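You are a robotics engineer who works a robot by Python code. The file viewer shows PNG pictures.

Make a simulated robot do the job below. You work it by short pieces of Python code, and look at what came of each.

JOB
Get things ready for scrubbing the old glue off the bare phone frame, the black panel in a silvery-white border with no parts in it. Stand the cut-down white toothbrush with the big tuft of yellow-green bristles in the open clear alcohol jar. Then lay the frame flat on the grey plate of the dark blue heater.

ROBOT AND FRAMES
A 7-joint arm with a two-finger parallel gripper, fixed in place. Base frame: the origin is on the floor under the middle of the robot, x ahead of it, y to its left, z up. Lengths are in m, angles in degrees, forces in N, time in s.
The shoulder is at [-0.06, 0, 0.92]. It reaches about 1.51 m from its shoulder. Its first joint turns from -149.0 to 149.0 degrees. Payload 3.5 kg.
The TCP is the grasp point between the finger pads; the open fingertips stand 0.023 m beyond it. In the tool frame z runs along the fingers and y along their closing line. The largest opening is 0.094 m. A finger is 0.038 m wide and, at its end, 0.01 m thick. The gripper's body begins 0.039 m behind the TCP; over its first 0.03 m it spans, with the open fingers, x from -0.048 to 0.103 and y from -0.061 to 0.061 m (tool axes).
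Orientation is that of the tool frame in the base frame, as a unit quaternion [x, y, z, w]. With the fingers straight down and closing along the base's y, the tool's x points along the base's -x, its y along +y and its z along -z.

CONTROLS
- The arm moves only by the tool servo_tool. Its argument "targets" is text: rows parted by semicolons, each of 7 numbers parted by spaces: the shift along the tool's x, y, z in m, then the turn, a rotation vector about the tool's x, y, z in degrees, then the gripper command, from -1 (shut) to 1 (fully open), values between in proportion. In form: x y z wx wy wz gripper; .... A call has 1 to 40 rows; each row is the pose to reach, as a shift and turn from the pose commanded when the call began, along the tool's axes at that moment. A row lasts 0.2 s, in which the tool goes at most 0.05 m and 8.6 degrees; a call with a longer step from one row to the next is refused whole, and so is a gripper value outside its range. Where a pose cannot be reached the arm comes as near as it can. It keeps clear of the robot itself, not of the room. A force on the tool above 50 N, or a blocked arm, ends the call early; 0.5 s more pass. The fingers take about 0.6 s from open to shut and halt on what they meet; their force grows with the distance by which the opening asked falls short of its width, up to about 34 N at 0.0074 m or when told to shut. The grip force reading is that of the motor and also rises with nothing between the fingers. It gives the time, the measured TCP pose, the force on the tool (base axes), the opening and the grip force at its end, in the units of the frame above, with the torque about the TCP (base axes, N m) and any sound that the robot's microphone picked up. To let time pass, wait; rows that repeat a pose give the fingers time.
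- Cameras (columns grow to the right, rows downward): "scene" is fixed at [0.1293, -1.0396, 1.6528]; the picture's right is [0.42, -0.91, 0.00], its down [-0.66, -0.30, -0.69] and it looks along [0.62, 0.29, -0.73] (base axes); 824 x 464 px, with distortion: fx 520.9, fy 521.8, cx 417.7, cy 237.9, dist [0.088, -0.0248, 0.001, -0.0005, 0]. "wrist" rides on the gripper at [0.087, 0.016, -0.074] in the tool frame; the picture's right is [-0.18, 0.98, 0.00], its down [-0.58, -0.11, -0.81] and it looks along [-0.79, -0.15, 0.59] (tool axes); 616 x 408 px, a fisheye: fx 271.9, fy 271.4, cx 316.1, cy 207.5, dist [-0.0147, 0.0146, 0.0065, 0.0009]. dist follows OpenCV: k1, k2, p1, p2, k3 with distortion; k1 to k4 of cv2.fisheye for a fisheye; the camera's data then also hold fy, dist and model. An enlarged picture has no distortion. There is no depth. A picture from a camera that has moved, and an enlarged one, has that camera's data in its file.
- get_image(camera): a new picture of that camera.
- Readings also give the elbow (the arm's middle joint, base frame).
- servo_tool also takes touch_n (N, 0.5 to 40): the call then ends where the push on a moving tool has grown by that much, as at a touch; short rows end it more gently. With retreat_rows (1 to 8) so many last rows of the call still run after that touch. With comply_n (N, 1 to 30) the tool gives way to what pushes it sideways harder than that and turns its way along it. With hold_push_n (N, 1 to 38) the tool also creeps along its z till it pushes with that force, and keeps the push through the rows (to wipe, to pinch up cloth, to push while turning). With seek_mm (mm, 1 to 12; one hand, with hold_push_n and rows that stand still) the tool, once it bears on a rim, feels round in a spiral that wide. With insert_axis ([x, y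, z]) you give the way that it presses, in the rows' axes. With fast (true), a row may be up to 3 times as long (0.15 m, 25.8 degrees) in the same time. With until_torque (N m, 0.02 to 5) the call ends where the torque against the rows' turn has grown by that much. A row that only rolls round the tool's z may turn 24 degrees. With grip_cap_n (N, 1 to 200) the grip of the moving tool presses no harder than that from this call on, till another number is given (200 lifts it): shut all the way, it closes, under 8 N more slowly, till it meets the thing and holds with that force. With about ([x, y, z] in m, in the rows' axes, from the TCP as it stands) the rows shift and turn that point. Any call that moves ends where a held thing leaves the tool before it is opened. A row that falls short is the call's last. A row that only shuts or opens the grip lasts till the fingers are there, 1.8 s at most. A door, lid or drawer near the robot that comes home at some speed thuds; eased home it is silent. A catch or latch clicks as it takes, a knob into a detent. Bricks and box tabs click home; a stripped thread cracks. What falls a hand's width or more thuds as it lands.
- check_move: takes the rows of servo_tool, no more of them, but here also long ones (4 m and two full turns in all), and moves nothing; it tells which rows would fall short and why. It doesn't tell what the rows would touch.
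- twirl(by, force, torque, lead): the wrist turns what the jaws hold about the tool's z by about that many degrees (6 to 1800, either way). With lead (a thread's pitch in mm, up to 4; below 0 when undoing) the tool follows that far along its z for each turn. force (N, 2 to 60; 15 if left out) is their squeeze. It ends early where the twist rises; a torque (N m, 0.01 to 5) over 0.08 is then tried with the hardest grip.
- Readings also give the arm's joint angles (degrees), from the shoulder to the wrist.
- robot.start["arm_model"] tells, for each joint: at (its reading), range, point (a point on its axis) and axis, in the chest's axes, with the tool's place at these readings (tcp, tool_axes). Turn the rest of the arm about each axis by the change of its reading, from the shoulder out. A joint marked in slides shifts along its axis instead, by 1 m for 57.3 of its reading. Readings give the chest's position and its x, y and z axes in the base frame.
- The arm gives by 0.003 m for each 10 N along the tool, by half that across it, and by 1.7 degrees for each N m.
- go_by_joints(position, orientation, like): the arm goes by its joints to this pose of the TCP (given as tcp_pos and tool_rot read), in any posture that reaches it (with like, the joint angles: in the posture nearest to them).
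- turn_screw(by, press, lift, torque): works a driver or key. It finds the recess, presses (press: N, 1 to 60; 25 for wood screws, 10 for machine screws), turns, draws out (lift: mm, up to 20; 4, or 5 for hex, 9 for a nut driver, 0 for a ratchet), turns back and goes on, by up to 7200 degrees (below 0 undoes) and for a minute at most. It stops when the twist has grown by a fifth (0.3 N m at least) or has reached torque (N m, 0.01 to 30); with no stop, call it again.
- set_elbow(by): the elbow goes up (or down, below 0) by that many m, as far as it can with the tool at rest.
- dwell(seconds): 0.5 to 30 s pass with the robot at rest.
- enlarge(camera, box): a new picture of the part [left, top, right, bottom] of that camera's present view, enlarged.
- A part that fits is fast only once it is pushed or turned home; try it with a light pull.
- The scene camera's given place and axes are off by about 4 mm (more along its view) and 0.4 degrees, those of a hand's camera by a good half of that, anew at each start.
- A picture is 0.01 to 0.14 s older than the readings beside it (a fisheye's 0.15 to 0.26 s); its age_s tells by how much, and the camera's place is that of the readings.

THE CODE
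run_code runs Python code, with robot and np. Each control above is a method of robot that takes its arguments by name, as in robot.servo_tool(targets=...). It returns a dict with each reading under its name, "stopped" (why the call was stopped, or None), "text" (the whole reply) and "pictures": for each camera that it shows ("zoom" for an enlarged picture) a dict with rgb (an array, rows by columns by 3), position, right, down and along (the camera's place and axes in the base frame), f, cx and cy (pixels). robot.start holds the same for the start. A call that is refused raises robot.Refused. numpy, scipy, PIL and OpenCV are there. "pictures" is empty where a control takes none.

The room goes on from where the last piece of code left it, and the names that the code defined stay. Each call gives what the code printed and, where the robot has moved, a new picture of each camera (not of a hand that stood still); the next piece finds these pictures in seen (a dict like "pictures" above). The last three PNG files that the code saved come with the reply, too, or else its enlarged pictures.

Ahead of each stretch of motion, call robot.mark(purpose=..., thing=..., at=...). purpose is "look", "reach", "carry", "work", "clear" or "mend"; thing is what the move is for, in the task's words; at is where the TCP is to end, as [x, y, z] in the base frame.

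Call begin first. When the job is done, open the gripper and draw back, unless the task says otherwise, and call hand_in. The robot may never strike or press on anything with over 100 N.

Request:
begin()

```text
The code runs in /workdir/runs/start0.
time_s: 0.0
tcp_pos: [0.9056, -0.1193, 1.0691]
tool_rot: [0.0, 1.0, -0.001, 0.001]
force: [0.4, -0.3, -0.5]
ft_torque: [0.02, 0.01, 0.01]
grip_width: 0.094
gripper_force: 0.1
joint angles: [7.0, 108.2, 12.5, 15.3, 0.0, -108.3, -7.0]
elbow: [0.8106, -0.1067, 1.2111]
chest position: [-0.0595, 0.0001, 0.9203]
chest axes: [[1.0, 0.0002, 0.0001], [-0.0002, 1.0, 0.0], [-0.0001, 0.0, 1.0]]
at 0 s; pictures: scene, wrist
```

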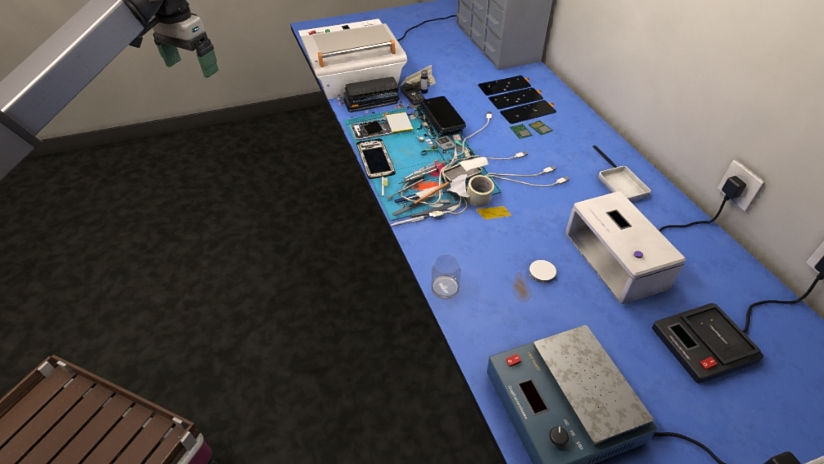

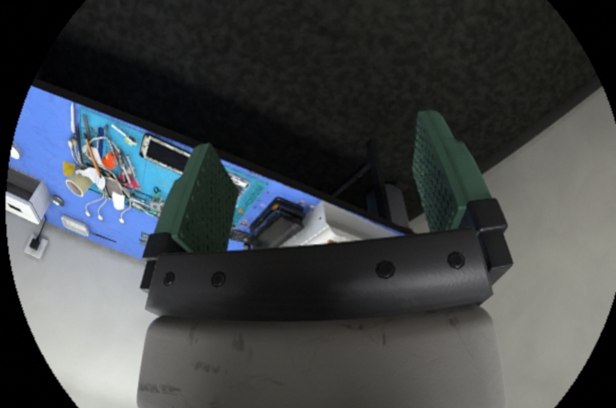

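```python
from PIL import Image
print(robot.start.keys())
print(robot.start['arm_model'])
for k,v in robot.start['pictures'].items():
    print(k,{a:b for a,b in v.items() if a!='rgb'})
z1=robot.enlarge(camera='scene',box=[335,100,475,230])
z2=robot.enlarge(camera='scene',box=[400,230,570,330])
z3=robot.enlarge(camera='scene',box=[470,300,700,464])
for z in (z1,z2,z3):
    print(z['text'], {a:b for a,b in z['pictures']['zoom'].items() if a!='rgb'}, z['pictures']['zoom']['rgb'].shape)
```

```text
dict_keys(['stopped', 'text', 'time_s', 'tcp_pos', 'tool_rot', 'force', 'ft_torque', 'grip_width', 'gripper_force', 'joint angles', 'elbow', 'chest position', 'chest axes', 'pictures', 'arm_model'])
{'at': [6.99, 108.25, 12.55, 15.27, -0.01, -108.25, -7.0], 'range': [[-147.0, 147.0], [38.0, 138.0], [0.0, 23.0], [0.0, 23.0], [-164.0, 164.0], [-115.0, 115.0], [-172.0, 172.0]], 'point': [[0.0001, 0.0, -0.1291], [0.0001, 0.0, 0.0009], [0.6025, -0.0738, 0.2009], [0.8725, -0.1069, 0.2906], [0.8725, -0.1069, 0.2906], [0.9668, -0.1185, 0.3219], [0.9668, -0.1185, 0.2569]], 'axis': [[-0.0001, 0.0, -1.0], [-0.1216, -0.9926, 0.0], [0.9427, -0.1155, 0.313], [0.9427, -0.1155, 0.313], [0.9427, -0.1155, 0.313], [-0.1217, -0.9926, 0.0001], [-0.0002, -0.0001, -1.0]], 'slides': [False, False, True, True, False, False, False], 'tcp': [0.9668, -0.1185, 0.1499], 'tool_axes': [[-1.0, -0.0001, 0.0002], [-0.0001, 1.0, -0.0001], [-0.0002, -0.0001, -1.0]]}
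scene {'position': array([ 0.1293, -1.0396,  1.6528]), 'right': array([ 0.4192, -0.9079,  0.    ]), 'down': array([-0.6602, -0.3049, -0.6864]), 'along': array([ 0.6232,  0.2878, -0.7272]), 'f': 520.9, 'cx': 417.7, 'cy': 237.9, 'fy': 521.8, 'dist': array([ 0.088 , -0.0248,  0.001 , -0.0005,  0.    ]), 'model': 'radial', 'age_s': 0.025}
wrist {'position': array([ 0.8196, -0.102 ,  1.1418]), 'right': array([0.1844, 0.9829, 0.0021]), 'down': array([ 0.5808, -0.1108,  0.8064]), 'along': array([ 0.7929, -0.1474, -0.5913]), 'f': 271.9, 'cx': 316.1, 'cy': 207.5, 'fy': 271.4, 'dist': array([-0.0147,  0.0146,  0.0065,  0.0009]), 'model': 'fisheye', 'age_s': 0.235}
3.56 times; it has an f, cx and cy of its own {'position': array([ 0.1293, -1.0396,  1.6528]), 'right': array([ 0.4192, -0.9079,  0.    ]), 'down': array([-0.6602, -0.3049, -0.6864]), 'along': array([ 0.6232,  0.2878, -0.7272]), 'f': 1856.6, 'cx': 456.9, 'cy': 488.0, 'age_s': 0.025} (460, 824, 3)
4.62 times; it has an f, cx and cy of its own {'position': array([ 0.1293, -1.0396,  1.6528]), 'right': array([ 0.4192, -0.9079,  0.    ]), 'down': array([-0.6602, -0.3049, -0.6864]), 'along': array([ 0.6232,  0.2878, -0.7272]), 'f': 2407.5, 'cx': 103.1, 'cy': 36.5, 'age_s': 0.025} (460, 824, 3)
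2.85 times; it has an f, cx and cy of its own {'position': array([ 0.1293, -1.0396,  1.6528]), 'right': array([ 0.4192, -0.9079,  0.    ]), 'down': array([-0.6602, -0.3049, -0.6864]), 'along': array([ 0.6232,  0.2878, -0.7272]), 'f': 1483.4, 'cx': -54.3, 'cy': -172.2, 'age_s': 0.025} (460, 824, 3)
at 0 s; pictures: 002_zoom.png, 003_zoom.png, 004_zoom.png
```

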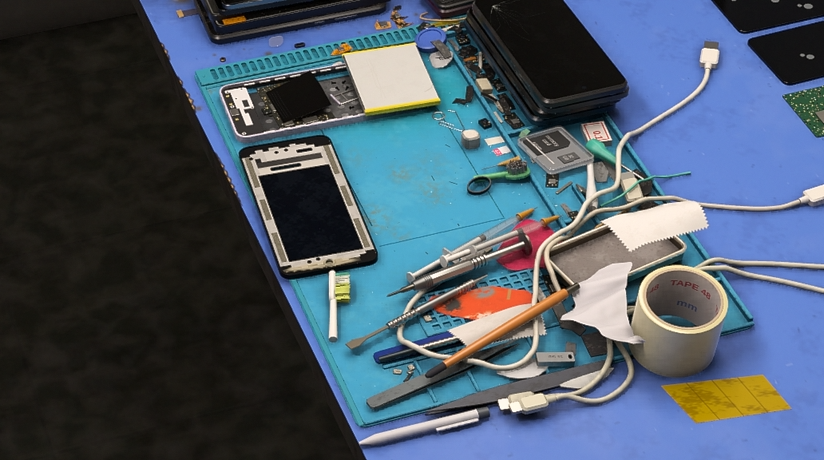

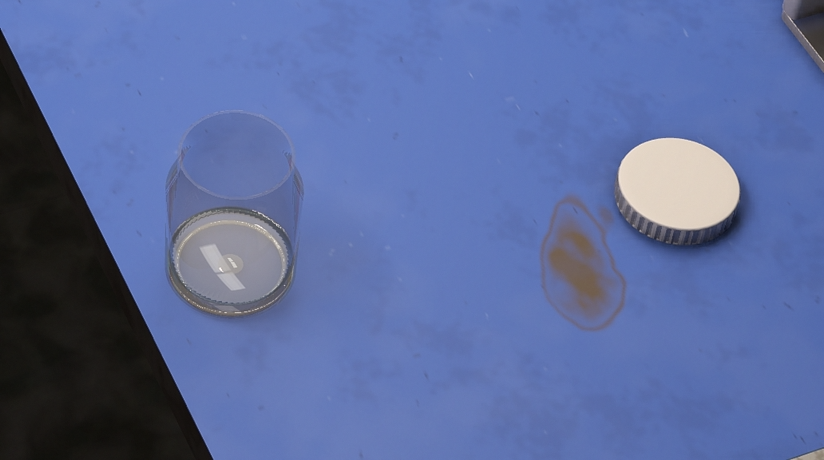

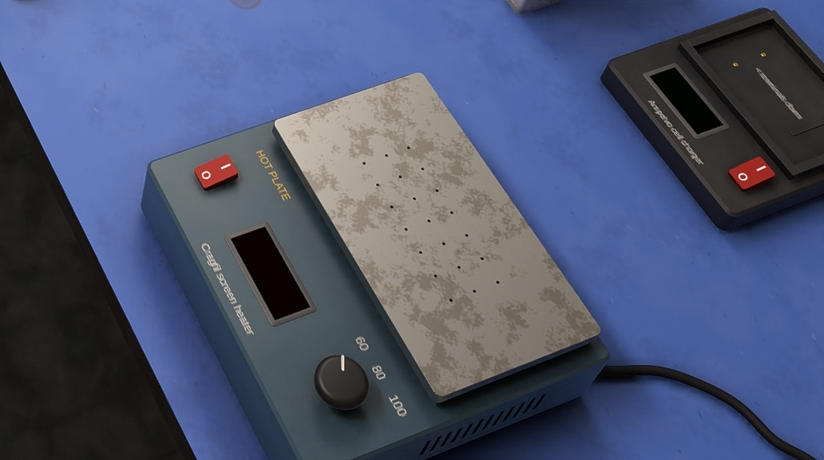

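```python
z4=robot.enlarge(camera='scene',box=[345,130,415,205])
w1=robot.enlarge(camera='wrist',box=[90,105,210,185])
w2=robot.enlarge(camera='wrist',box=[0,70,160,230])
for z in (z4,w1,w2):
    print(z['text'], {a:b for a,b in z['pictures']['zoom'].items() if a!='rgb'}, z['pictures']['zoom']['rgb'].shape)
```

```text
6.17 times; it has an f, cx and cy of its own {'position': array([ 0.1293, -1.0396,  1.6528]), 'right': array([ 0.4192, -0.9079,  0.    ]), 'down': array([-0.6602, -0.3049, -0.6864]), 'along': array([ 0.6232,  0.2878, -0.7272]), 'f': 3213.5, 'cx': 643.8, 'cy': 662.1, 'age_s': 0.025} (460, 824, 3)
2.98 times; it has an f, cx and cy of its own {'position': array([ 0.8196, -0.102 ,  1.1418]), 'right': array([0.1844, 0.9829, 0.0021]), 'down': array([ 0.5808, -0.1108,  0.8064]), 'along': array([ 0.7929, -0.1474, -0.5913]), 'f': 809.0, 'cx': 950.3, 'cy': 559.2, 'age_s': 0.235} (616, 616, 3)
0.53 times; it has an f, cx and cy of its own {'position': array([ 0.8196, -0.102 ,  1.1418]), 'right': array([0.1844, 0.9829, 0.0021]), 'down': array([ 0.5808, -0.1108,  0.8064]), 'along': array([ 0.7929, -0.1474, -0.5913]), 'f': 143.6, 'cx': 307.8, 'cy': 307.8, 'age_s': 0.235} (616, 616, 3)
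at 0 s; pictures: 005_zoom.png, 006_zoom.png, 007_zoom.png
```

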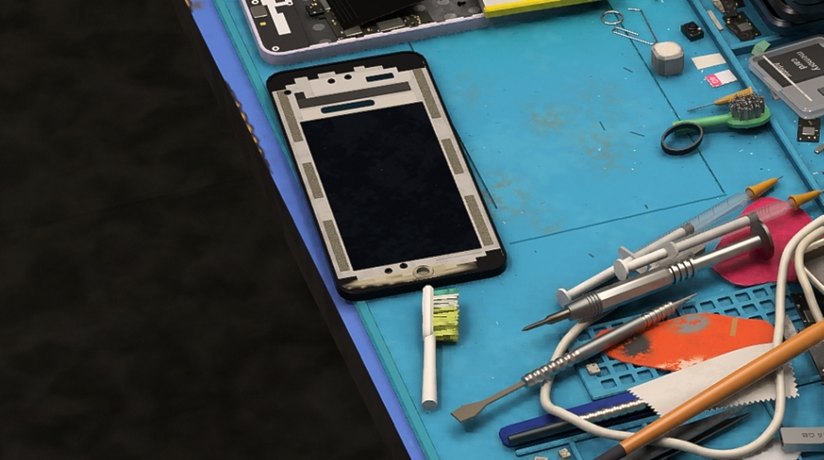

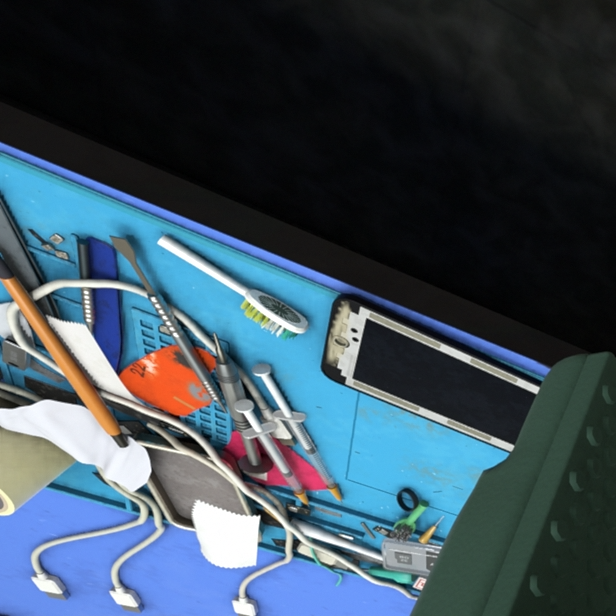

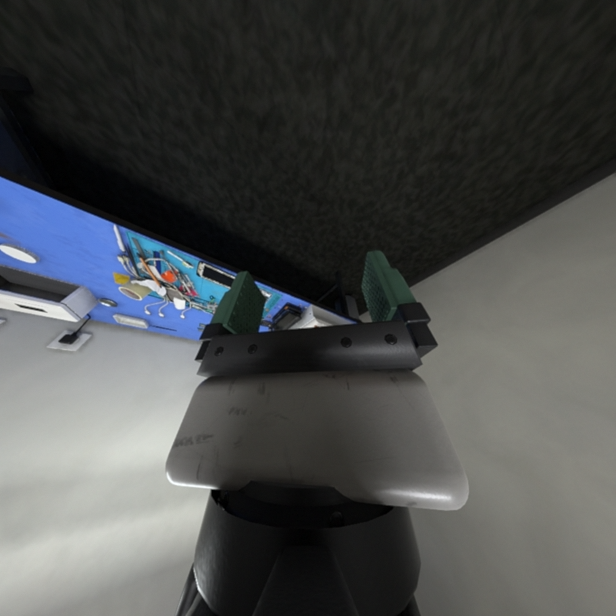

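```python
import cv2
from scipy.spatial.transform import Rotation as R
def P(z): 
    return z['pictures']['zoom'] if 'pictures' in z else z
def ray(c,u,v):
    c=P(c)
    if 'dist' in c and c.get('dist') is not None:
        K=np.array([[c['f'],0,c['cx']],[0,c.get('fy',c['f']),c['cy']],[0,0,1.]])
        pt=np.array([[[u,v]]],float)
        if c['model']=='fisheye': x,y=cv2.fisheye.undistortPoints(pt,K,np.array(c['dist'],float))[0,0]
        else: x,y=cv2.undistortPoints(pt,K,np.array(c['dist'],float))[0,0]
    else:
        x,y=(u-c['cx'])/c['f'],(v-c['cy'])/c['f']
    d=x*np.array(c['right'])+y*np.array(c['down'])+np.array(c['along'])
    return np.array(c['position']),d/np.linalg.norm(d)
def tri(*rs):
    A=np.zeros((3,3));b=np.zeros(3)
    for o,d in rs:
        M=np.eye(3)-np.outer(d,d);A+=M;b+=M@o
    p=np.linalg.solve(A,b)
    return p,[round(float(np.linalg.norm(np.cross(p-o,d))),4) for o,d in rs]
def onz(c,u,v,z):
    o,d=ray(c,u,v);return o+d*(z-o[2])/d[2]
def proj(c,p):
    c=P(c);q=np.array(p)-c['position']
    x,y,z=q@c['right'],q@c['down'],q@c['along']
    if 'dist' in c and c.get('dist') is not None:
        K=np.array([[c['f'],0,c['cx']],[0,c.get('fy',c['f']),c['cy']],[0,0,1.]])
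        if c['model']=='fisheye':
            r=np.hypot(x,y);th=np.arctan2(r,z);k=c['dist'];td=th*(1+k[0]*th**2+k[1]*th**4+k[2]*th**6+k[3]*th**8)
            return np.array([K[0,0]*td*x/r+K[0,2],K[1,1]*td*y/r+K[1,2]])
        return cv2.projectPoints(np.array([[x,y,z]]),np.zeros(3),np.zeros(3),K,np.array(c['dist'],float))[0][0,0]
    return np.array([c['f']*x/z+c['cx'],c['f']*y/z+c['cy']])
np.set_printoptions(precision=4,suppress=True)
pairs={'handle end':((z4,430,404),(w1,161,241)),
'head tip':((z4,428,288),(w1,306,327)),
'spudger tip':((z4,455,416),(w1,118,238)),
'syr tip1':((z4,778,179),(w1,340,499)),
'syr tip2':((z4,820,193),(w1,307,506)),
'ring':((z4,682,137),(w1,407,499)),
'home':((z4,423,271),(w1,341,342)),
'panel c1':((z4,354,270),(w1,367,318)),
'panel c2':((z4,482,247),(w1,352,379)),
'matline':((z4,725,193),(w1,347,481)),
'usb':((z1,710,55),(w1,245,606)),
}
for k,(a,b) in pairs.items():
    print(k,*tri(ray(*a),ray(*b)))
```

```text
handle end [ 0.9828 -0.5467  0.7635] [0.0033, 0.0033]
head tip [ 1.0425 -0.5145  0.7669] [0.0045, 0.0045]
spudger tip [ 0.9758 -0.5618  0.7679] [0.0037, 0.0037]
syr tip1 [ 1.1799 -0.6184  0.762 ] [0.0037, 0.0037]
syr tip2 [ 1.1762 -0.6406  0.766 ] [0.0021, 0.0021]
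ring [ 1.1871 -0.5684  0.764 ] [0.0038, 0.0038]
home [ 1.0561 -0.5055  0.764 ] [0.0035, 0.0035]
panel c1 [ 1.0443 -0.4782  0.7639] [0.0035, 0.0035]
panel c2 [ 1.0817 -0.5211  0.7636] [0.0034, 0.0034]
matline [ 1.1644 -0.5999  0.7601] [0.0029, 0.0029]
usb [ 1.2456 -0.7158  0.8447] [0.0409, 0.0409]
at 0 s; pictures: none, as the robot has not moved
```

```python
for n,(u,v) in {'fr_tl':(264,72),'fr_tr':(421,48),'fr_br':(512,268),'fr_bl':(341,298)}.items():
    print(n,onz(z4,u,v,0.764))
for n,(u,v) in {'h end':(430,404),'tip':(428,288)}.items():
    print(n,onz(z4,u,v,0.765))
print('edge',onz(z2,0,30,0.755),onz(z2,213,459,0.755),onz(z1,140,0,0.755),onz(z1,362,459,0.755))
print('jar bottom',onz(z2,231,262,0.757),onz(z2,168,262,0.757),onz(z2,295,262,0.757),onz(z2,231,317,0.757))
for h in (0.81,0.82,0.83,0.84,0.85): print(h,onz(z2,236,155,h),np.linalg.norm(onz(z2,179,155,h)-onz(z2,294,155,h)))
for h in (0.80,0.82,0.83,0.84):
    print(h,[onz(z3,u,v,h) for u,v in [(272,120),(421,70),(603,335),(438,400)]])
z5=robot.enlarge(camera='scene',box=[415,245,480,305])
z6=robot.enlarge(camera='scene',box=[370,170,400,200])
w3=robot.enlarge(camera='wrist',box=[105,115,150,155])
for z in (z5,z6,w3):
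    print(z['text'], {a:b for a,b in z['pictures']['zoom'].items() if a in('f','cx','cy')}, z['pictures']['zoom']['rgb'].shape)
```

```text
fr_tl [ 1.1567 -0.3727  0.764 ]
fr_tr [ 1.2034 -0.4297  0.764 ]
fr_br [ 1.0789 -0.5386  0.764 ]
fr_bl [ 1.0305 -0.4814  0.764 ]
h end [ 0.9857 -0.5473  0.765 ]
tip [ 1.0509 -0.5126  0.765 ]
edge [ 0.8807 -0.6342  0.755 ] [ 0.6869 -0.8353  0.755 ] [ 1.32  -0.181  0.755] [ 0.8963 -0.6148  0.755 ]
jar bottom [ 0.7898 -0.8008  0.757 ] [ 0.7774 -0.7739  0.757 ] [ 0.8025 -0.8281  0.757 ] [ 0.7603 -0.8132  0.757 ]
0.81 [ 0.8091 -0.793   0.81  ] 0.05290322341659142
0.82 [ 0.8011 -0.7959  0.82  ] 0.052275515497552494
0.83 [ 0.793  -0.7988  0.83  ] 0.05164780757851377
0.84 [ 0.7849 -0.8018  0.84  ] 0.05102009965947479
0.85 [ 0.7769 -0.8047  0.85  ] 0.05039239174043606
0.8 [array([ 0.7081, -1.0119,  0.8   ]), array([ 0.7895, -1.0933,  0.8   ]), array([ 0.6464, -1.2335,  0.8   ]), array([ 0.5657, -1.1523,  0.8   ])]
0.82 [array([ 0.6946, -1.0125,  0.82  ]), array([ 0.774 , -1.0921,  0.82  ]), array([ 0.6342, -1.229 ,  0.82  ]), array([ 0.5555, -1.1497,  0.82  ])]
0.83 [array([ 0.6878, -1.0129,  0.83  ]), array([ 0.7663, -1.0914,  0.83  ]), array([ 0.6282, -1.2267,  0.83  ]), array([ 0.5504, -1.1484,  0.83  ])]
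0.84 [array([ 0.681 , -1.0132,  0.84  ]), array([ 0.7585, -1.0908,  0.84  ]), array([ 0.6221, -1.2244,  0.84  ]), array([ 0.5453, -1.147 ,  0.84  ])]
7.69 times; it has an f, cx and cy of its own {'f': 4007.0, 'cx': 182.9, 'cy': -54.7} (460, 824, 3)
15.36 times; it has an f, cx and cy of its own {'f': 8003.2, 'cx': 913.8, 'cy': 1040.0} (460, 824, 3)
6.98 times; it has an f, cx and cy of its own {'f': 1898.3, 'cx': 1971.0, 'cy': 955.1} (616, 616, 3)
at 0 s; pictures: 008_zoom.png, 009_zoom.png, 010_zoom.png
```

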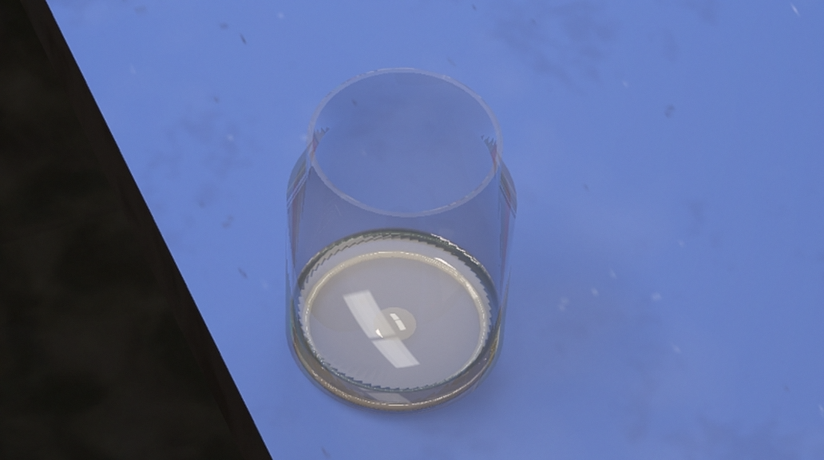

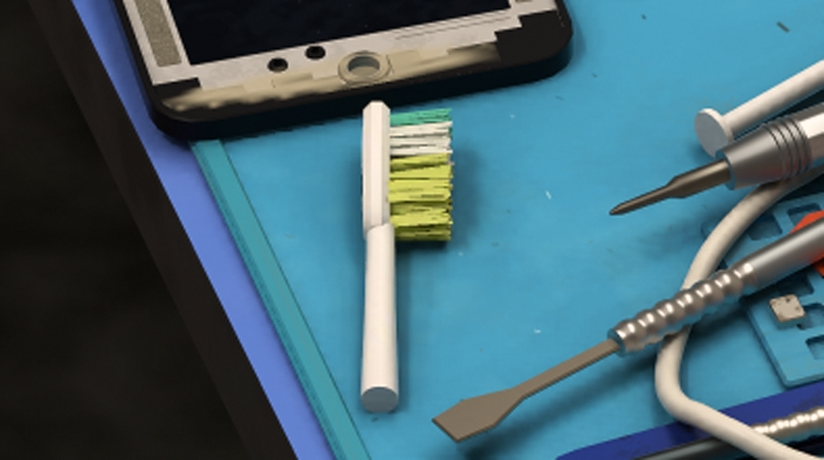

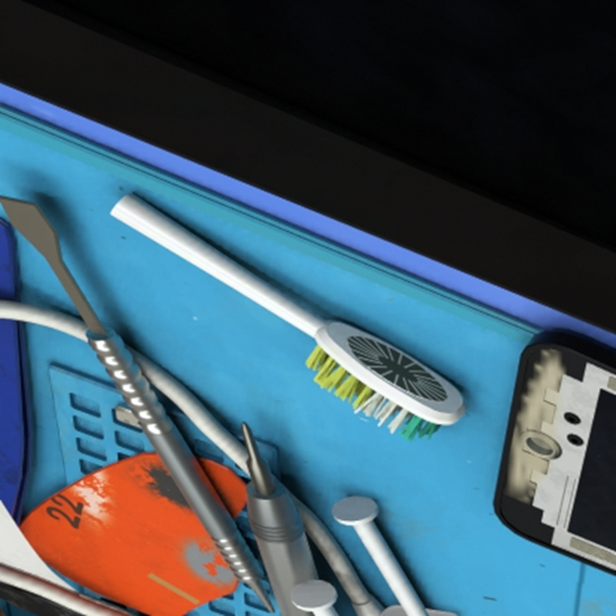

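```python
z7=robot.enlarge(camera='scene',box=[130,0,240,85])
w4=robot.enlarge(camera='wrist',box=[390,100,520,240])
w5=robot.enlarge(camera='wrist',box=[140,130,260,260])
for z in (z7,w4,w5):
    print(z['text'], {a:b for a,b in z['pictures']['zoom'].items() if a in('f','cx','cy')}, z['pictures']['zoom']['rgb'].shape)
```

```text
5.51 times; it has an f, cx and cy of its own {'f': 2871.1, 'cx': 1659.9, 'cy': 1278.5} (460, 824, 3)
3.13 times; it has an f, cx and cy of its own {'f': 852.2, 'cx': -239.0, 'cy': 469.7} (616, 616, 3)
3.93 times; it has an f, cx and cy of its own {'f': 1067.5, 'cx': 839.3, 'cy': 369.8} (616, 616, 3)
at 0 s; pictures: 011_zoom.png, 012_zoom.png, 013_zoom.png
```

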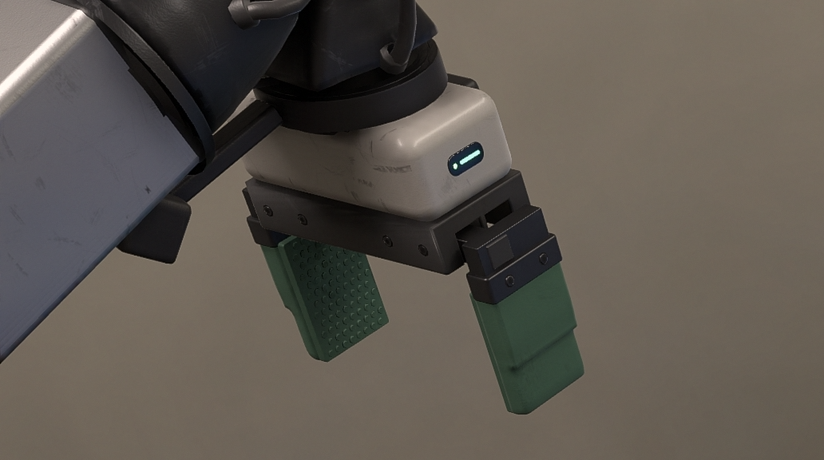

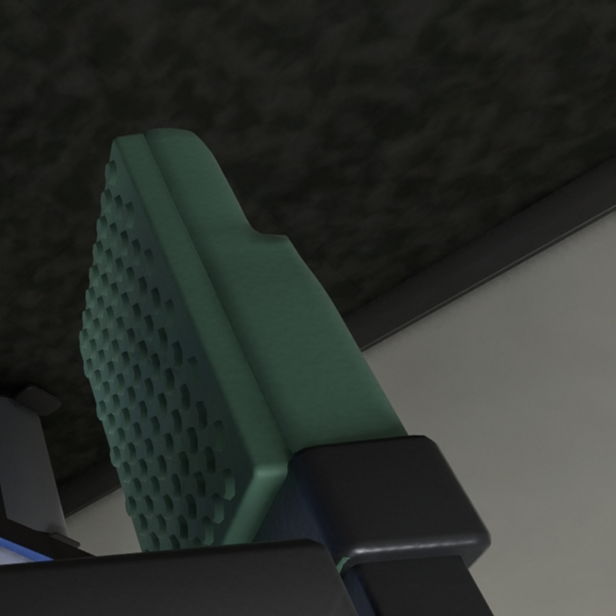

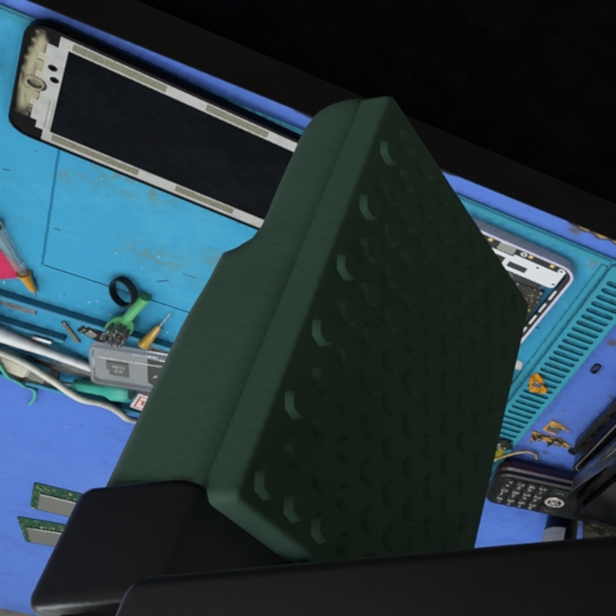

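```python
pairs2={'handle end':((z6,379,399),(w3,120,204)),
'head tip':((z6,376,105),(w3,464,414)),
'neck':((z6,382,232),(w3,318,326)),
'blade c1':((z6,433,421),(w1,127,237)),
'blade c2':((z6,457,440),(w1,110,238)),
'blade c1b':((z6,433,421),(w3,29,202)),
'knurl start':((z6,619,342),(w3,97,335)),
'punch tip':((z6,611,212),(w3,246,424)),
'plunger':((z6,711,131),(w3,355,510)),
'home':((z6,364,66),(w3,541,446)),
'hole1':((z6,278,65),(w3,571,417)),
'hole2':((z6,315,52),(w3,575,440)),
'speck':((z6,537,331),(w3,135,320)),
'matline':((z4,725,193),(w1,347,481)),
}
pts={}
for k,(a,b) in pairs2.items():
    p,e=tri(ray(*a),ray(*b)); 
    o,d=ray(*b); p=o+d*((p-o)@d)
    pts[k]=p
    print(k,p,e)
b=pts['head tip']-pts['handle end'];print(np.linalg.norm(b),np.degrees(np.arctan2(b[1],b[0])));b[2]=0;b/=np.linalg.norm(b);n=np.array([b[1],-b[0],0])
for k,p in pts.items():
    q=p-pts['handle end'];print(k,np.round(1000*np.array([q@b,q@n,q[2]]),1))
# finger corners check
T0=np.array(robot.start['tcp_pos']);R0=R.from_quat(robot.start['tool_rot'])
print(robot.start['tcp_pos'],robot.start['tool_rot'])
for c in [(0.019,0.047,0.023),(-0.019,0.047,0.023),(0.019,0.047,-0.023)]:
    print(c,proj(w4,T0+R0.apply(c)))
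for c in [(0.019,-0.047,0.023),(-0.019,-0.047,0.023),(0.019,-0.047,-0.023)]:
    print(c,proj(w5,T0+R0.apply(c)))
```

```text
handle end [ 0.9797 -0.5455  0.7608] [0.0036, 0.0036]
head tip [ 1.0403 -0.5132  0.7642] [0.0043, 0.0043]
neck [ 1.0135 -0.5281  0.7625] [0.0042, 0.0042]
blade c1 [ 0.9741 -0.5578  0.764 ] [0.0041, 0.0041]
blade c2 [ 0.9721 -0.5645  0.766 ] [0.0032, 0.0032]
blade c1b [ 0.9736 -0.5587  0.7657] [0.0037, 0.0037]
knurl start [ 1.0048 -0.5777  0.765 ] [0.0035, 0.0035]
punch tip [ 1.0312 -0.5635  0.7675] [0.0034, 0.0034]
plunger [ 1.0622 -0.5671  0.7622] [0.0036, 0.0036]
home [ 1.0535 -0.5049  0.7619] [0.0034, 0.0034]
hole1 [ 1.0474 -0.4912  0.7616] [0.0036, 0.0036]
hole2 [ 1.0536 -0.4954  0.7617] [0.0034, 0.0034]
speck [ 1.0027 -0.5643  0.7657] [0.0028, 0.0028]
matline [ 1.1625 -0.5996  0.758 ] [0.0029, 0.0029]
0.0687732281340151 27.983116925396434
handle end [0. 0. 0.]
head tip [68.7 -0.   3.4]
neck [38.   0.5  1.7]
blade c1 [-10.8   8.3   3.2]
blade c2 [-15.6  13.2   5.2]
blade c1b [-11.6   8.8   4.9]
knurl start [ 7.1 40.3  4.2]
punch tip [37.  40.1  6.7]
plunger [62.7 57.8  1.4]
home [84.3 -1.1  1.1]
hole1 [ 85.3 -16.1   0.8]
hole2 [88.8 -9.5  0.9]
speck [11.5 27.5  4.9]
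matline [136.  133.6  -2.8]
[0.9056, -0.1193, 1.0691] [0.0, 1.0, -0.001, 0.001]
(0.019, 0.047, 0.023) [ 94.8229 133.3294]
(-0.019, 0.047, 0.023) [ 64.7847 347.1426]
(0.019, 0.047, -0.023) [213.2033 419.6218]
(0.019, -0.047, 0.023) [381.8208  91.663 ]
(-0.019, -0.047, 0.023) [524.1245 305.9737]
(0.019, -0.047, -0.023) [247.9846 439.1738]
at 0 s; pictures: none, as the robot has not moved
```

```python
from scipy.spatial.transform import Slerp
last=dict(robot.start)
def cur(): return np.array(last['tcp_pos'],float),R.from_quat(last['tool_rot'])
def gcmd(w): return float(np.clip(2*w/0.094-1,-1,1))
G=[1.0]
def orient(az,pitch=0.0):
    # tool -x points to azimuth az with fingers down; pitch turns -x downward (about tool y)
    a=np.radians(az);x=-np.array([np.cos(a),np.sin(a),0]);z=np.array([0,0,-1.]);y=np.cross(z,x)
    return R.from_matrix(np.c_[x,y,z])*R.from_rotvec([0,np.radians(pitch),0])
def plan(wps,v=0.04,w=7.0,smooth=0.15,minrows=3):
    # wps: list of (pos,rot,grip); gives eased, corner-rounded world poses
    p0,r0=cur();ps=[p0]+[np.array(a[0],float) for a in wps];rs=[r0]+[a[1] for a in wps];gs=[G[0]]+[a[2] for a in wps]
    L=[max(np.linalg.norm(ps[i+1]-ps[i])/v,np.degrees((rs[i].inv()*rs[i+1]).magnitude())/w,1e-3) for i in range(len(wps))]
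    S=np.r_[0,np.cumsum(L)];tot=S[-1]
    sl=Slerp(S,R.concatenate(rs));ps=np.array(ps)
    N=max(minrows,int(np.ceil(tot+2)))
    vel=np.minimum(1,np.minimum(np.arange(1,N+1),np.arange(N,0,-1))/3.0);s=np.clip(np.cumsum(vel)/vel.sum()*tot,0,tot)
    out=[]
    for si in s:
        h=min(1.0 if len(wps)>1 else 0,si,tot-si);ss=np.clip(si+np.linspace(-h,h,9),0,tot)
        p=np.array([np.interp(ss,S,ps[:,k]).mean() for k in range(3)])
        out.append((p,sl(ss).mean(),float(np.interp(si,S,gs))))
    return out
def rows(poses):
    p0,r0=cur();t=[]
    for p,r,g in poses:
        d=r0.inv().apply(p-p0);rv=np.degrees((r0.inv()*r).as_rotvec())
        t.append(' '.join(f'{x:.5f}' for x in d)+' '+' '.join(f'{x:.3f}' for x in rv)+f' {g:.4f}')
    return '; '.join(t)
def run(t,**kw):
    global last
    res=robot.servo_tool(targets=t,**kw);last=res;G[0]=float(t.split()[-1]);print(res['text']);return res
def move(wps,v=0.04,w=7.0,minrows=3,**kw): return run(rows(plan(wps,v,w,minrows=minrows)),**kw)
print(orient(28).as_matrix(),orient(28,75).as_matrix())
# reach checks (no motion)
for nm,(p,r) in {'jar':((0.79,-0.80,0.855),orient(45,75)),'plate':((0.6774,-1.1228,0.825),orient(44.6)),'plate2':((0.6646,-1.1208,0.845),orient(44.6)),'plate2 high':((0.6646,-1.1208,0.89),orient(44.6)),'far':((0.69,-1.15,0.845),orient(44.6))}.items():
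    print(nm,robot.check_move(targets=rows([(np.array(p),r,1)]))['text'])
pre=np.array([0.992,-0.539,0.83])
robot.mark(purpose='reach',thing='cut-down white toothbrush',at=[0.992,-0.539,0.782])
move([(pre,orient(28),gcmd(0.02))]);
```

```text
[[-0.8829 -0.4695  0.    ]
 [-0.4695  0.8829  0.    ]
 [-0.      0.     -1.    ]] [[-0.2285 -0.4695 -0.8529]
 [-0.1215  0.8829 -0.4535]
 [ 0.9659  0.     -0.2588]]
jar would fall short: row 1 (row 1: the arm would meet the robot's body; short by 0.712 m and 84.0 degrees; another posture of the arm reaches the last pose)
plate every row is in reach
plate2 every row is in reach
plate2 high every row is in reach
far would fall short: row 1 (row 1: joint 3, 4 at its end (1 is at the shoulder); short by 0.033 m and 1.0 degrees; no clear posture reaches the last pose from here)
time_s: 4.8
tcp_pos: [0.9937, -0.5388, 0.8291]
tool_rot: [-0.243, 0.97, 0.001, 0.0]
force: [0.4, 0.5, -0.1]
ft_torque: [0.0, 0.0, 0.02]
grip_width: 0.0191
gripper_force: 0.0
joint angles: [27.1, 94.0, 17.3, 19.7, 0.1, -93.9, -55.3]
elbow: [0.9035, -0.4933, 0.9954]
joints allow a turn about the tool's z of: [220.0, -110.0]
chest position: [-0.0588, -0.0009, 0.9201]
chest axes: [[1.0, 0.0, 0.0], [0.0, 1.0, 0.0007], [0.0, -0.0007, 1.0]]
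at 5 s; pictures: scene, wrist
```

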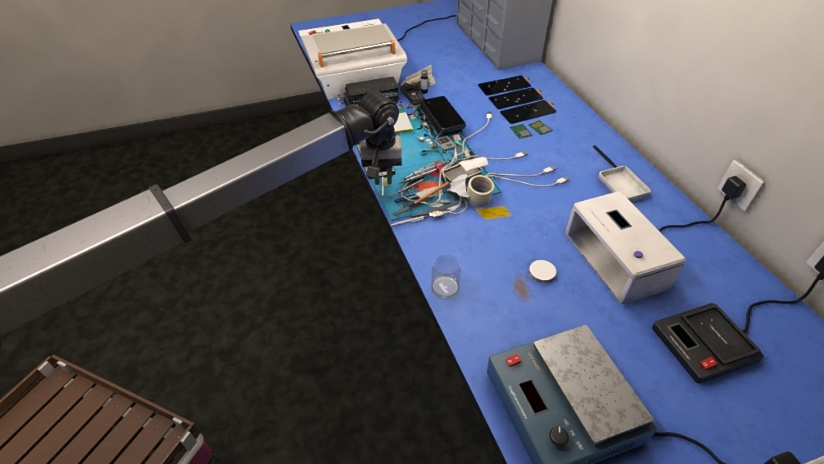

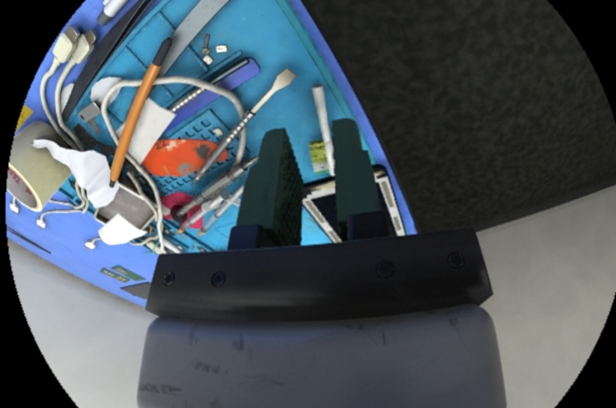

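```python
wA=robot.get_image(camera='wrist')['pictures']['wrist']
w6=robot.enlarge(camera='wrist',box=[240,50,380,190])
w7=robot.enlarge(camera='wrist',box=[130,20,310,200])
z8=robot.enlarge(camera='scene',box=[345,140,425,210])
for z in (w6,w7,z8):
    print(z['text'], {a:b for a,b in z['pictures']['zoom'].items() if a!='rgb'}, z['pictures']['zoom']['rgb'].shape)
```

```text
3.68 times; it has an f, cx and cy of its own {'position': array([ 0.9093, -0.5647,  0.9015]), 'right': array([-0.3023,  0.9532,  0.0014]), 'down': array([0.5623, 0.1771, 0.8077]), 'along': array([ 0.7697,  0.245 , -0.5894]), 'f': 1001.4, 'cx': 335.6, 'cy': 680.3, 'age_s': 0.239} (616, 616, 3)
2.26 times; it has an f, cx and cy of its own {'position': array([ 0.9093, -0.5647,  0.9015]), 'right': array([-0.3023,  0.9532,  0.0014]), 'down': array([0.5623, 0.1771, 0.8077]), 'along': array([ 0.7697,  0.245 , -0.5894]), 'f': 613.8, 'cx': 628.3, 'cy': 632.9, 'age_s': 0.239} (616, 616, 3)
6.60 times; it has an f, cx and cy of its own {'position': array([ 0.1293, -1.0396,  1.6528]), 'right': array([ 0.4192, -0.9079,  0.    ]), 'down': array([-0.6602, -0.3049, -0.6864]), 'along': array([ 0.6232,  0.2878, -0.7272]), 'f': 3439.3, 'cx': 627.3, 'cy': 643.4, 'age_s': 0.03} (460, 824, 3)
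at 5 s; pictures: 022_zoom.png, 023_zoom.png, 024_zoom.png
```

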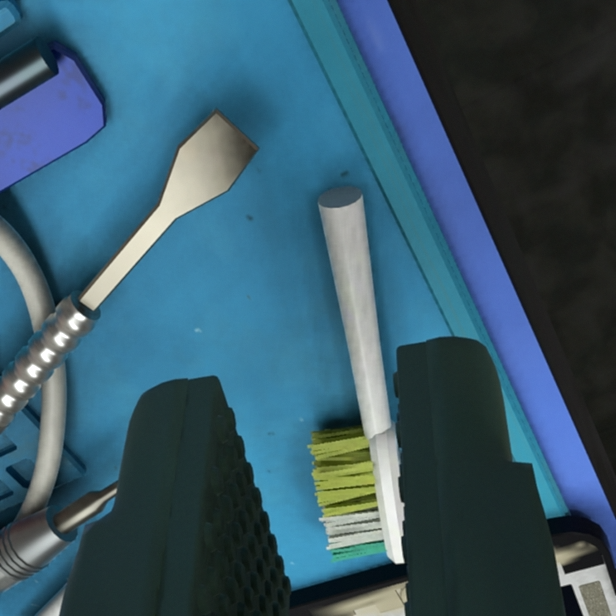

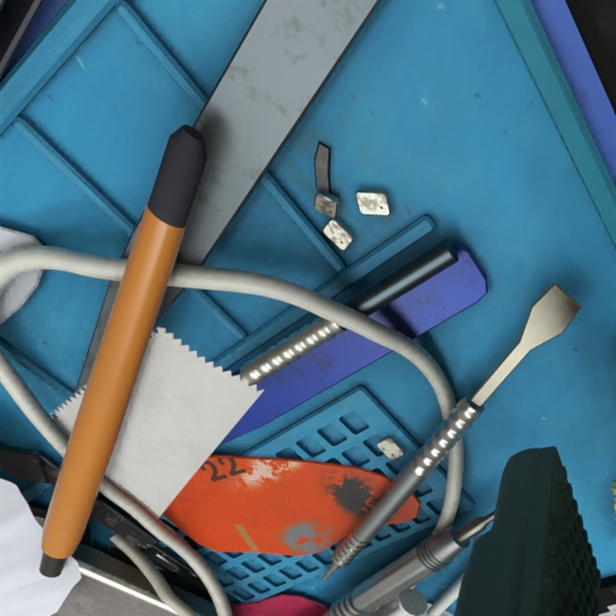

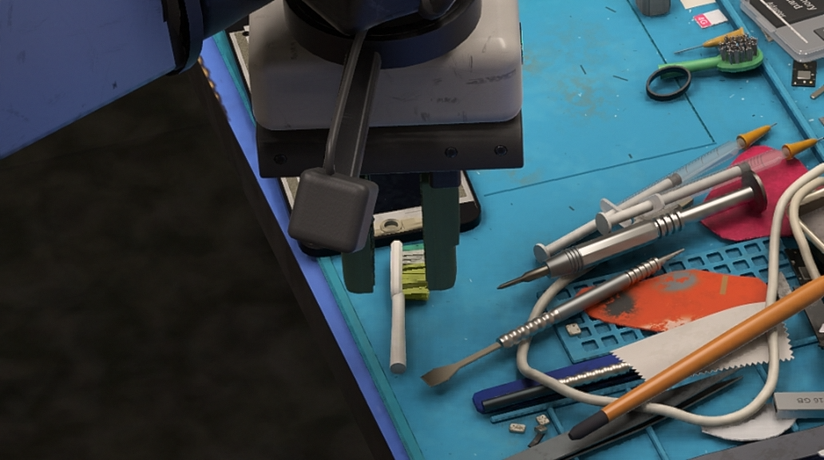

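```python
T1,R1=cur()
for c in [(0.019,0.0096,0.023),(0.019,-0.0096,0.023),(-0.019,-0.0096,0.023),(0.019,-0.0196,0.023),(0.019,0.0196,0.023)]:
    print(c,proj(w6,T1+R1.apply(c)),proj(z8,T1+R1.apply(c)))
obs={'handle end':((z6,379,399),(w3,120,204),(w6,340,198)),
'neck':((z6,382,226),(w3,322,326),(w6,377,434)),
'blade c1':((z6,433,421),(w3,29,202),(w6,258,149)),
'blade c2':((z6,457,440),(w1,110,238),(w6,217,110)),
'blade sh':((z6,467,403),(w3,52,224),(w6,228,190)),
'blade neck':((z6,517,388),(w3,62,268),(w6,177,218)),
'knurl start':((z6,619,342),(w3,97,335),(w6,86,304)),
'speck':((z6,537,331),(w6,198,329)),
'dark speck':((z6,375,419),(w6,345,174)),
'tuft':((z6,451,110),(w3,434,433),(w6,333,560)),
'chip':((z6,788,301),(w3,126,417),(w7,390,448)),
'sp tip':((z4,695,294),(w3,270,613),(w7,323,579)),
}
for k,o in obs.items():
    p,e=tri(*[ray(*a) for a in o]); s=''
    if len(o)==3:
        q,e2=tri(*[ray(*a) for a in o[1:]]); s=f'{q} {e2} tool {np.round(1000*R1.inv().apply(q-T1),1)}'
    print(k,p,e,s)
```

```text
(0.019, 0.0096, 0.023) [381.1583 346.11  ] [357.4301 300.8225]
(0.019, -0.0096, 0.023) [214.0238 372.5707] [408.8611 298.9276]
(-0.019, -0.0096, 0.023) [287.7764 590.1909] [407.3837 233.4092]
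(0.019, -0.0196, 0.023) [130.2347 385.8362] [435.6229 297.9416]
(0.019, 0.0196, 0.023) [471.6402 331.785 ] [330.6179 301.8104]
handle end [ 0.9811 -0.5442  0.7637] [0.0051, 0.0026, 0.0031] [ 0.9787 -0.5417  0.7642] [0.0004, 0.0004] tool [14.7  4.4 64.9]
neck [ 1.0162 -0.5262  0.7663] [0.0058, 0.0041, 0.0029] [ 1.0131 -0.5236  0.7668] [0.0015, 0.0015] tool [-24.3   4.1  62.3]
blade c1 [ 0.9754 -0.5574  0.7685] [0.0052, 0.0028, 0.0031] [ 0.9728 -0.5547  0.7693] [0.0007, 0.0007] tool [25.9 -4.3 59.8]
blade c2 [ 0.9732 -0.5633  0.7683] [0.0049, 0.0019, 0.0033] [ 0.9708 -0.5608  0.7689] [0.0001, 0.0001] tool [30.6 -8.7 60.1]
blade sh [ 0.9822 -0.5599  0.7672] [0.0056, 0.0037, 0.0029] [ 0.9793 -0.5571  0.7679] [0.0013, 0.0013] tool [21.3 -9.4 61.1]
blade neck [ 0.9894 -0.566   0.7677] [0.0049, 0.0017, 0.0037] [ 0.9865 -0.563   0.7691] [0.0003, 0.0003] tool [ 17.8 -18.1  60. ]
knurl start [ 1.0067 -0.5764  0.7671] [0.005, 0.0026, 0.0032] [ 1.0034 -0.5735  0.7685] [0.0003, 0.0003] tool [  7.8 -35.2  60.5]
speck [ 1.0158 -0.5576  0.7557] [0.0037, 0.0037] 
dark speck [ 0.9792 -0.5449  0.763 ] [0.0041, 0.0041] 
tuft [ 1.0465 -0.5243  0.7678] [0.0055, 0.0042, 0.0027] [ 1.0432 -0.5218  0.7685] [0.0017, 0.0017] tool [-51.6  -8.5  60.6]
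chip [ 1.0299 -0.5966  0.7639] [0.0053, 0.0033, 0.0027] [ 1.0261 -0.5937  0.765 ] [0.0006, 0.0006] tool [ -2.6 -63.8  63.9]
sp tip [ 1.0897 -0.6173  0.7654] [0.0037, 0.0029, 0.0021] [ 1.0854 -0.6141  0.7672] [0.0005, 0.0005] tool [ -45.4 -109.8   61.7]
at 5 s; pictures: none, as the robot has not moved
```

```python
corr={'scene':np.array([18.5,-9])/3439.3,'wrist':np.array([10,2.5])/1001.4}
def cam_rot(c,uv_obs,p):
    c=P(c);M=np.c_[c['right'],c['down'],c['along']]
    o,d=ray(c,*uv_obs);t=(p-o)/np.linalg.norm(p-o)
    return R.from_rotvec(M.T@np.cross(d,t))
mid=T1+R1.apply((0.019,0,0.023))
CR={'scene':cam_rot(z8,(401.5,291),mid),'wrist':cam_rot(w6,(307,361.5),mid)}
print({k:np.degrees(v.as_rotvec()) for k,v in CR.items()})
o,d=ray(w6,307,361.5);dT=mid-(o+d*((mid-o)@d));c=P(w6);dTw=np.c_[c['right'],c['down'],c['along']].T@dT;print(dTw)
def C(c):
    c=dict(P(c));M=np.c_[c['right'],c['down'],c['along']]
    if c['position'][2]>1.6:
        M=M@CR['scene'].as_matrix();c['right'],c['down'],c['along']=M.T
    else:
        c['position']=c['position']+M@dTw
    return c
for k,o in obs.items():
    p,e=tri(*[ray(C(a[0]),*a[1:]) for a in o]); 
    print(k,p,e,'tool',np.round(1000*R1.inv().apply(p-T1),1))
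for k,(a,b_) in {**pairs,**pairs2}.items():
    print(k,*tri(ray(C(a[0]),*a[1:]),ray(C(b_[0]),*b_[1:])))
for zz in (0.759,0.761):
    print('rim',[np.round(1000*R1.inv().apply(onz(C(w6),u,v,zz)-T1),1) for u,v in [(370,165),(452,333),(400,150),(482,330)]])
```

```text
{'scene': array([-0.1477, -0.2982, -0.0402]), 'wrist': array([ 0.1085, -0.5446, -0.1703])}
[-0.0012 -0.0002 -0.0001]
handle end [ 0.9785 -0.5428  0.7642] [0.0001, 0.0007, 0.0007] tool [15.4  3.5 64.9]
neck [ 1.0132 -0.5249  0.7671] [0.0007, 0.0021, 0.0014] tool [-23.7   3.   62. ]
blade c1 [ 0.9727 -0.5559  0.7692] [0.0001, 0.001, 0.0009] tool [26.6 -5.3 59.9]
blade c2 [ 0.9705 -0.5618  0.7691] [0.0002, 0.0001, 0.0002] tool [31.3 -9.4 60. ]
blade sh [ 0.9793 -0.5584  0.768 ] [0.0005, 0.0018, 0.0013] tool [ 21.9 -10.6  61. ]
blade neck [ 0.9863 -0.5644  0.7688] [0.0003, 0.0002, 0.0002] tool [ 18.6 -19.2  60.3]
knurl start [ 1.0032 -0.5746  0.7685] [0.0001, 0.0006, 0.0004] tool [  8.5 -36.2  60.5]
speck [ 1.0074 -0.5574  0.7616] [0.0004, 0.0004] tool [ -3.3 -23.   67.5]
dark speck [ 0.9774 -0.5426  0.7607] [0.0002, 0.0002] tool [16.2  4.2 68.4]
tuft [ 1.043  -0.5229  0.7688] [0.0006, 0.0022, 0.0016] tool [-51.   -9.4  60.3]
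chip [ 1.0258 -0.5945  0.7658] [0.0008, 0.0012, 0.0005] tool [ -2.  -64.4  63.2]
sp tip [ 1.0845 -0.6147  0.7676] [0.0003, 0.0006, 0.0008] tool [ -44.3 -109.9   61.3]
handle end [ 0.9781 -0.5428  0.7642] [0.0003, 0.0003]
head tip [ 1.0385 -0.5104  0.7686] [0.0011, 0.0011]
spudger tip [ 0.9716 -0.5582  0.769 ] [0.0005, 0.0005]
syr tip1 [ 1.1738 -0.6139  0.7636] [0.0008, 0.0008]
syr tip2 [ 1.1703 -0.636   0.7676] [0.0008, 0.0008]
ring [ 1.1807 -0.5641  0.7659] [0.0008, 0.0008]
home [ 1.0509 -0.5019  0.7658] [0.0002, 0.0002]
panel c1 [ 1.0391 -0.4747  0.7657] [0.0002, 0.0002]
panel c2 [ 1.0763 -0.5173  0.7653] [0.0002, 0.0002]
matline [ 1.1584 -0.5955  0.7618] [0.0001, 0.0001]
usb [ 1.2399 -0.7108  0.8455] [0.0381, 0.0381]
neck [ 1.012  -0.5254  0.7666] [0.001, 0.001]
blade c1 [ 0.973  -0.5553  0.7677] [0.0009, 0.0009]
blade c2 [ 0.9704 -0.5616  0.7691] [0.0, 0.0]
blade c1b [ 0.9722 -0.556   0.7691] [0.0005, 0.0005]
knurl start [ 1.003  -0.5746  0.7684] [0.0003, 0.0003]
punch tip [ 1.029  -0.5603  0.7711] [0.0003, 0.0003]
plunger [ 1.0597 -0.5637  0.7661] [0.0005, 0.0005]
hole1 [ 1.0449 -0.4883  0.7656] [0.0003, 0.0003]
hole2 [ 1.0508 -0.4925  0.7657] [0.0001, 0.0001]
speck [ 1.0004 -0.5612  0.7687] [0.0004, 0.0004]
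rim [array([15.9,  7.6, 70.1]), array([-13.6,  16.6,  70.1]), array([17.2, 12.1, 70.1]), array([-13.9,  21.4,  70.1])]
rim [array([16.9,  7.7, 68.1]), array([-12.2,  16.5,  68.1]), array([18.2, 12.1, 68.1]), array([-12.5,  21.3,  68.1])]
at 5 s; pictures: none, as the robot has not moved
```

```python
g=T1+R1.apply([-0.0008,0.0032,0]);g[2]=0.7855
robot.mark(purpose='reach',thing='cut-down white toothbrush',at=g.tolist())
move([((g[0],g[1],0.795),orient(27.6),gcmd(0.014))],v=0.012);
w8=robot.enlarge(camera='wrist',box=[250,70,380,200])
z9=robot.enlarge(camera='scene',box=[360,165,410,210])
```

```text
time_s: 6.5
tcp_pos: [0.9912, -0.5341, 0.7934]
tool_rot: [-0.235, 0.972, 0.001, 0.001]
force: [-0.9, 0.0, -0.2]
ft_torque: [-0.04, 0.0, 0.03]
grip_width: 0.0132
gripper_force: 0.1
joint angles: [26.9, 92.3, 17.2, 19.5, 0.2, -92.3, -54.2]
elbow: [0.901, -0.4895, 0.965]
joints allow a turn about the tool's z of: [220.0, -110.0]
chest position: [-0.0588, -0.0008, 0.9201]
chest axes: [[1.0, 0.0, 0.0001], [0.0, 1.0, 0.0007], [-0.0001, -0.0007, 1.0]]
at 6 s; pictures: scene, wrist, 026_zoom.png, 027_zoom.png
```

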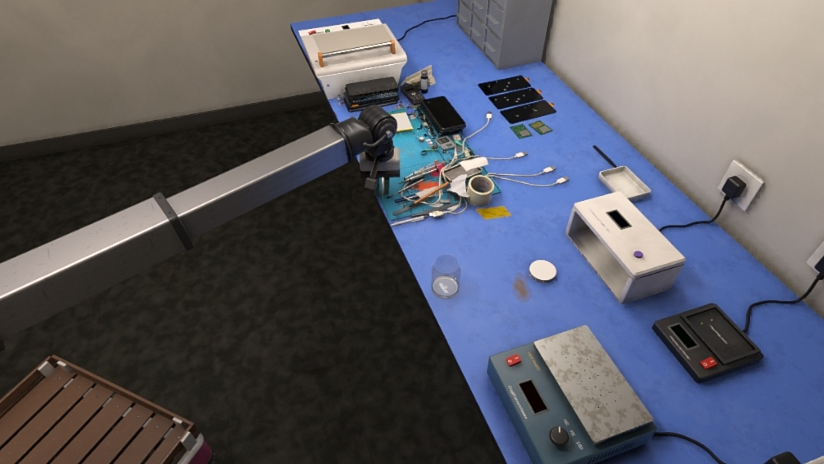

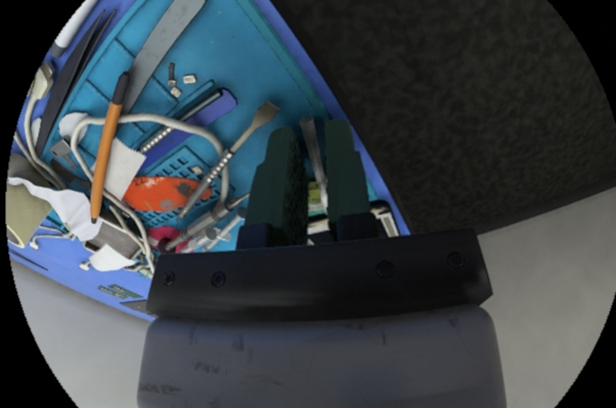

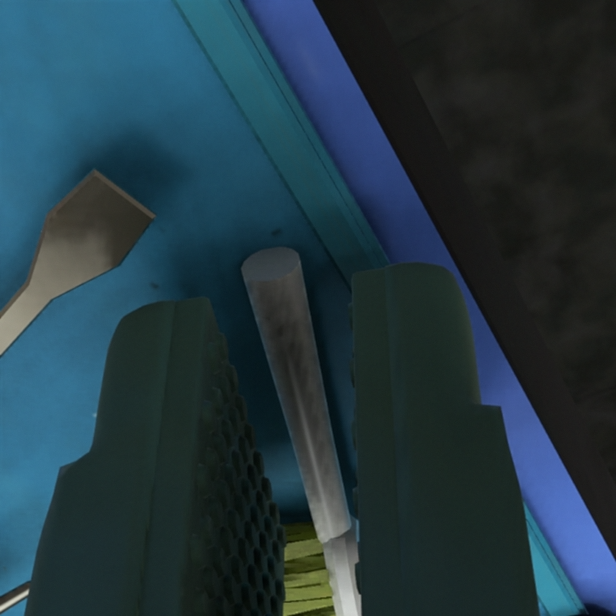

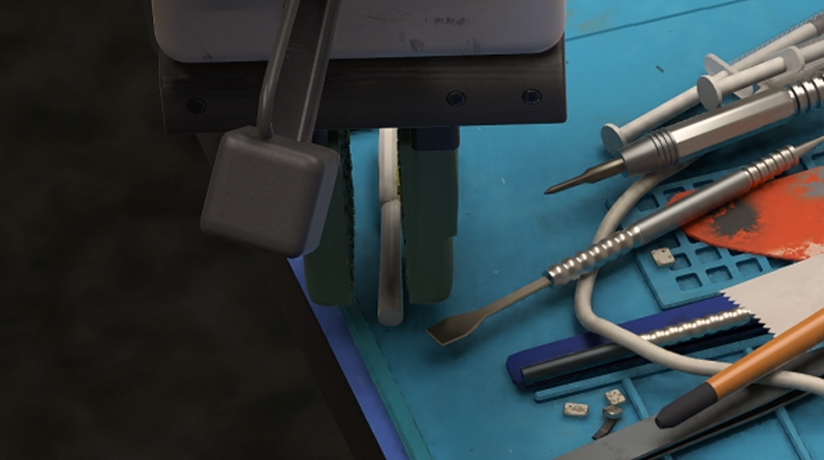

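```python
T2,R2=cur()
for k,o in {'end':((z9,390,315),(w8,271,264)),'neck':((z9,390,202),(w8,335,538)),'c1':((z9,426,331),(w8,155,215)),'sh':((z9,449,318),(w8,120,264)),'nk':((z9,481,309),(w8,52,299)),
 'fL':((z9,352,305),(w8,353,272)),'fR':((z9,409,303),(w8,208,297))}.items():
    p,e=tri(*[ray(C(a[0]),*a[1:]) for a in o]);print(k,p,e,np.round(1000*R2.inv().apply(p-T2),1))
print(np.round(1000*R2.inv().apply(onz(C(w8),271,264,0.7642)-T2),1),np.round(1000*R2.inv().apply(onz(C(w8),335,538,0.768)-T2),1))
```

```text
end [ 0.9791 -0.5425  0.7643] [0.0, 0.0] [14.7 -2.  29. ]
neck [ 1.0142 -0.5244  0.7676] [0.0005, 0.0005] [-24.8  -1.9  25.9]
c1 [ 0.9743 -0.5554  0.7681] [0.0001, 0.0001] [ 24.9 -11.2  25.2]
sh [ 0.9815 -0.5578  0.7672] [0.0, 0.0] [ 19.5 -16.7  26.1]
nk [ 0.987  -0.564   0.7681] [0.0001, 0.0001] [ 17.4 -24.7  25.2]
fL [ 0.9744 -0.5349  0.7688] [0.0002, 0.0002] [15.4  6.9 24.6]
fR [ 0.9793 -0.5486  0.7711] [0.0006, 0.0006] [17.2 -7.5 22.3]
[14.6 -2.1 29.2] [-25.1  -2.   25.5]
at 6 s; pictures: none, as the robot has not moved
```

```python
def rel(lst): return '; '.join(' '.join(f'{x:.5f}' for x in r) for r in lst)
gg=G[0]
zs=[0.002,0.004,0.0055]+list(np.arange(0.0062,0.0112,0.0007))
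r=run(rel([(-0.0005,-0.0017,z,0,0,0,gg) for z in zs]),touch_n=2.5)
print(r['stopped'])
w9=robot.enlarge(camera='wrist',box=[250,70,380,200])
z10=robot.enlarge(camera='scene',box=[360,165,410,210])
```

```text
time_s: 9.2
tcp_pos: [0.9931, -0.5364, 0.7864]
tool_rot: [-0.236, 0.972, 0.001, 0.0]
force: [-1.1, -0.9, 0.8]
ft_torque: [-0.05, 0.08, 0.0]
grip_width: 0.0132
gripper_force: 0.0
joint angles: [27.0, 91.9, 17.2, 19.6, 0.1, -91.9, -54.3]
elbow: [0.9042, -0.4904, 0.9576]
joints allow a turn about the tool's z of: [220.0, -110.0]
chest position: [-0.0589, -0.0009, 0.9201]
chest axes: [[1.0, 0.0, 0.0001], [0.0, 1.0, 0.0007], [-0.0001, -0.0007, 1.0]]
stopped in row 11: the force on the tool changed by as much as was asked; the commanded pose now lies on the row's line, as far along as the tool got
stopped in row 11: the force on the tool changed by as much as was asked; the commanded pose now lies on the row's line, as far along as the tool got
at 9 s; pictures: scene, wrist, 030_zoom.png, 031_zoom.png
```

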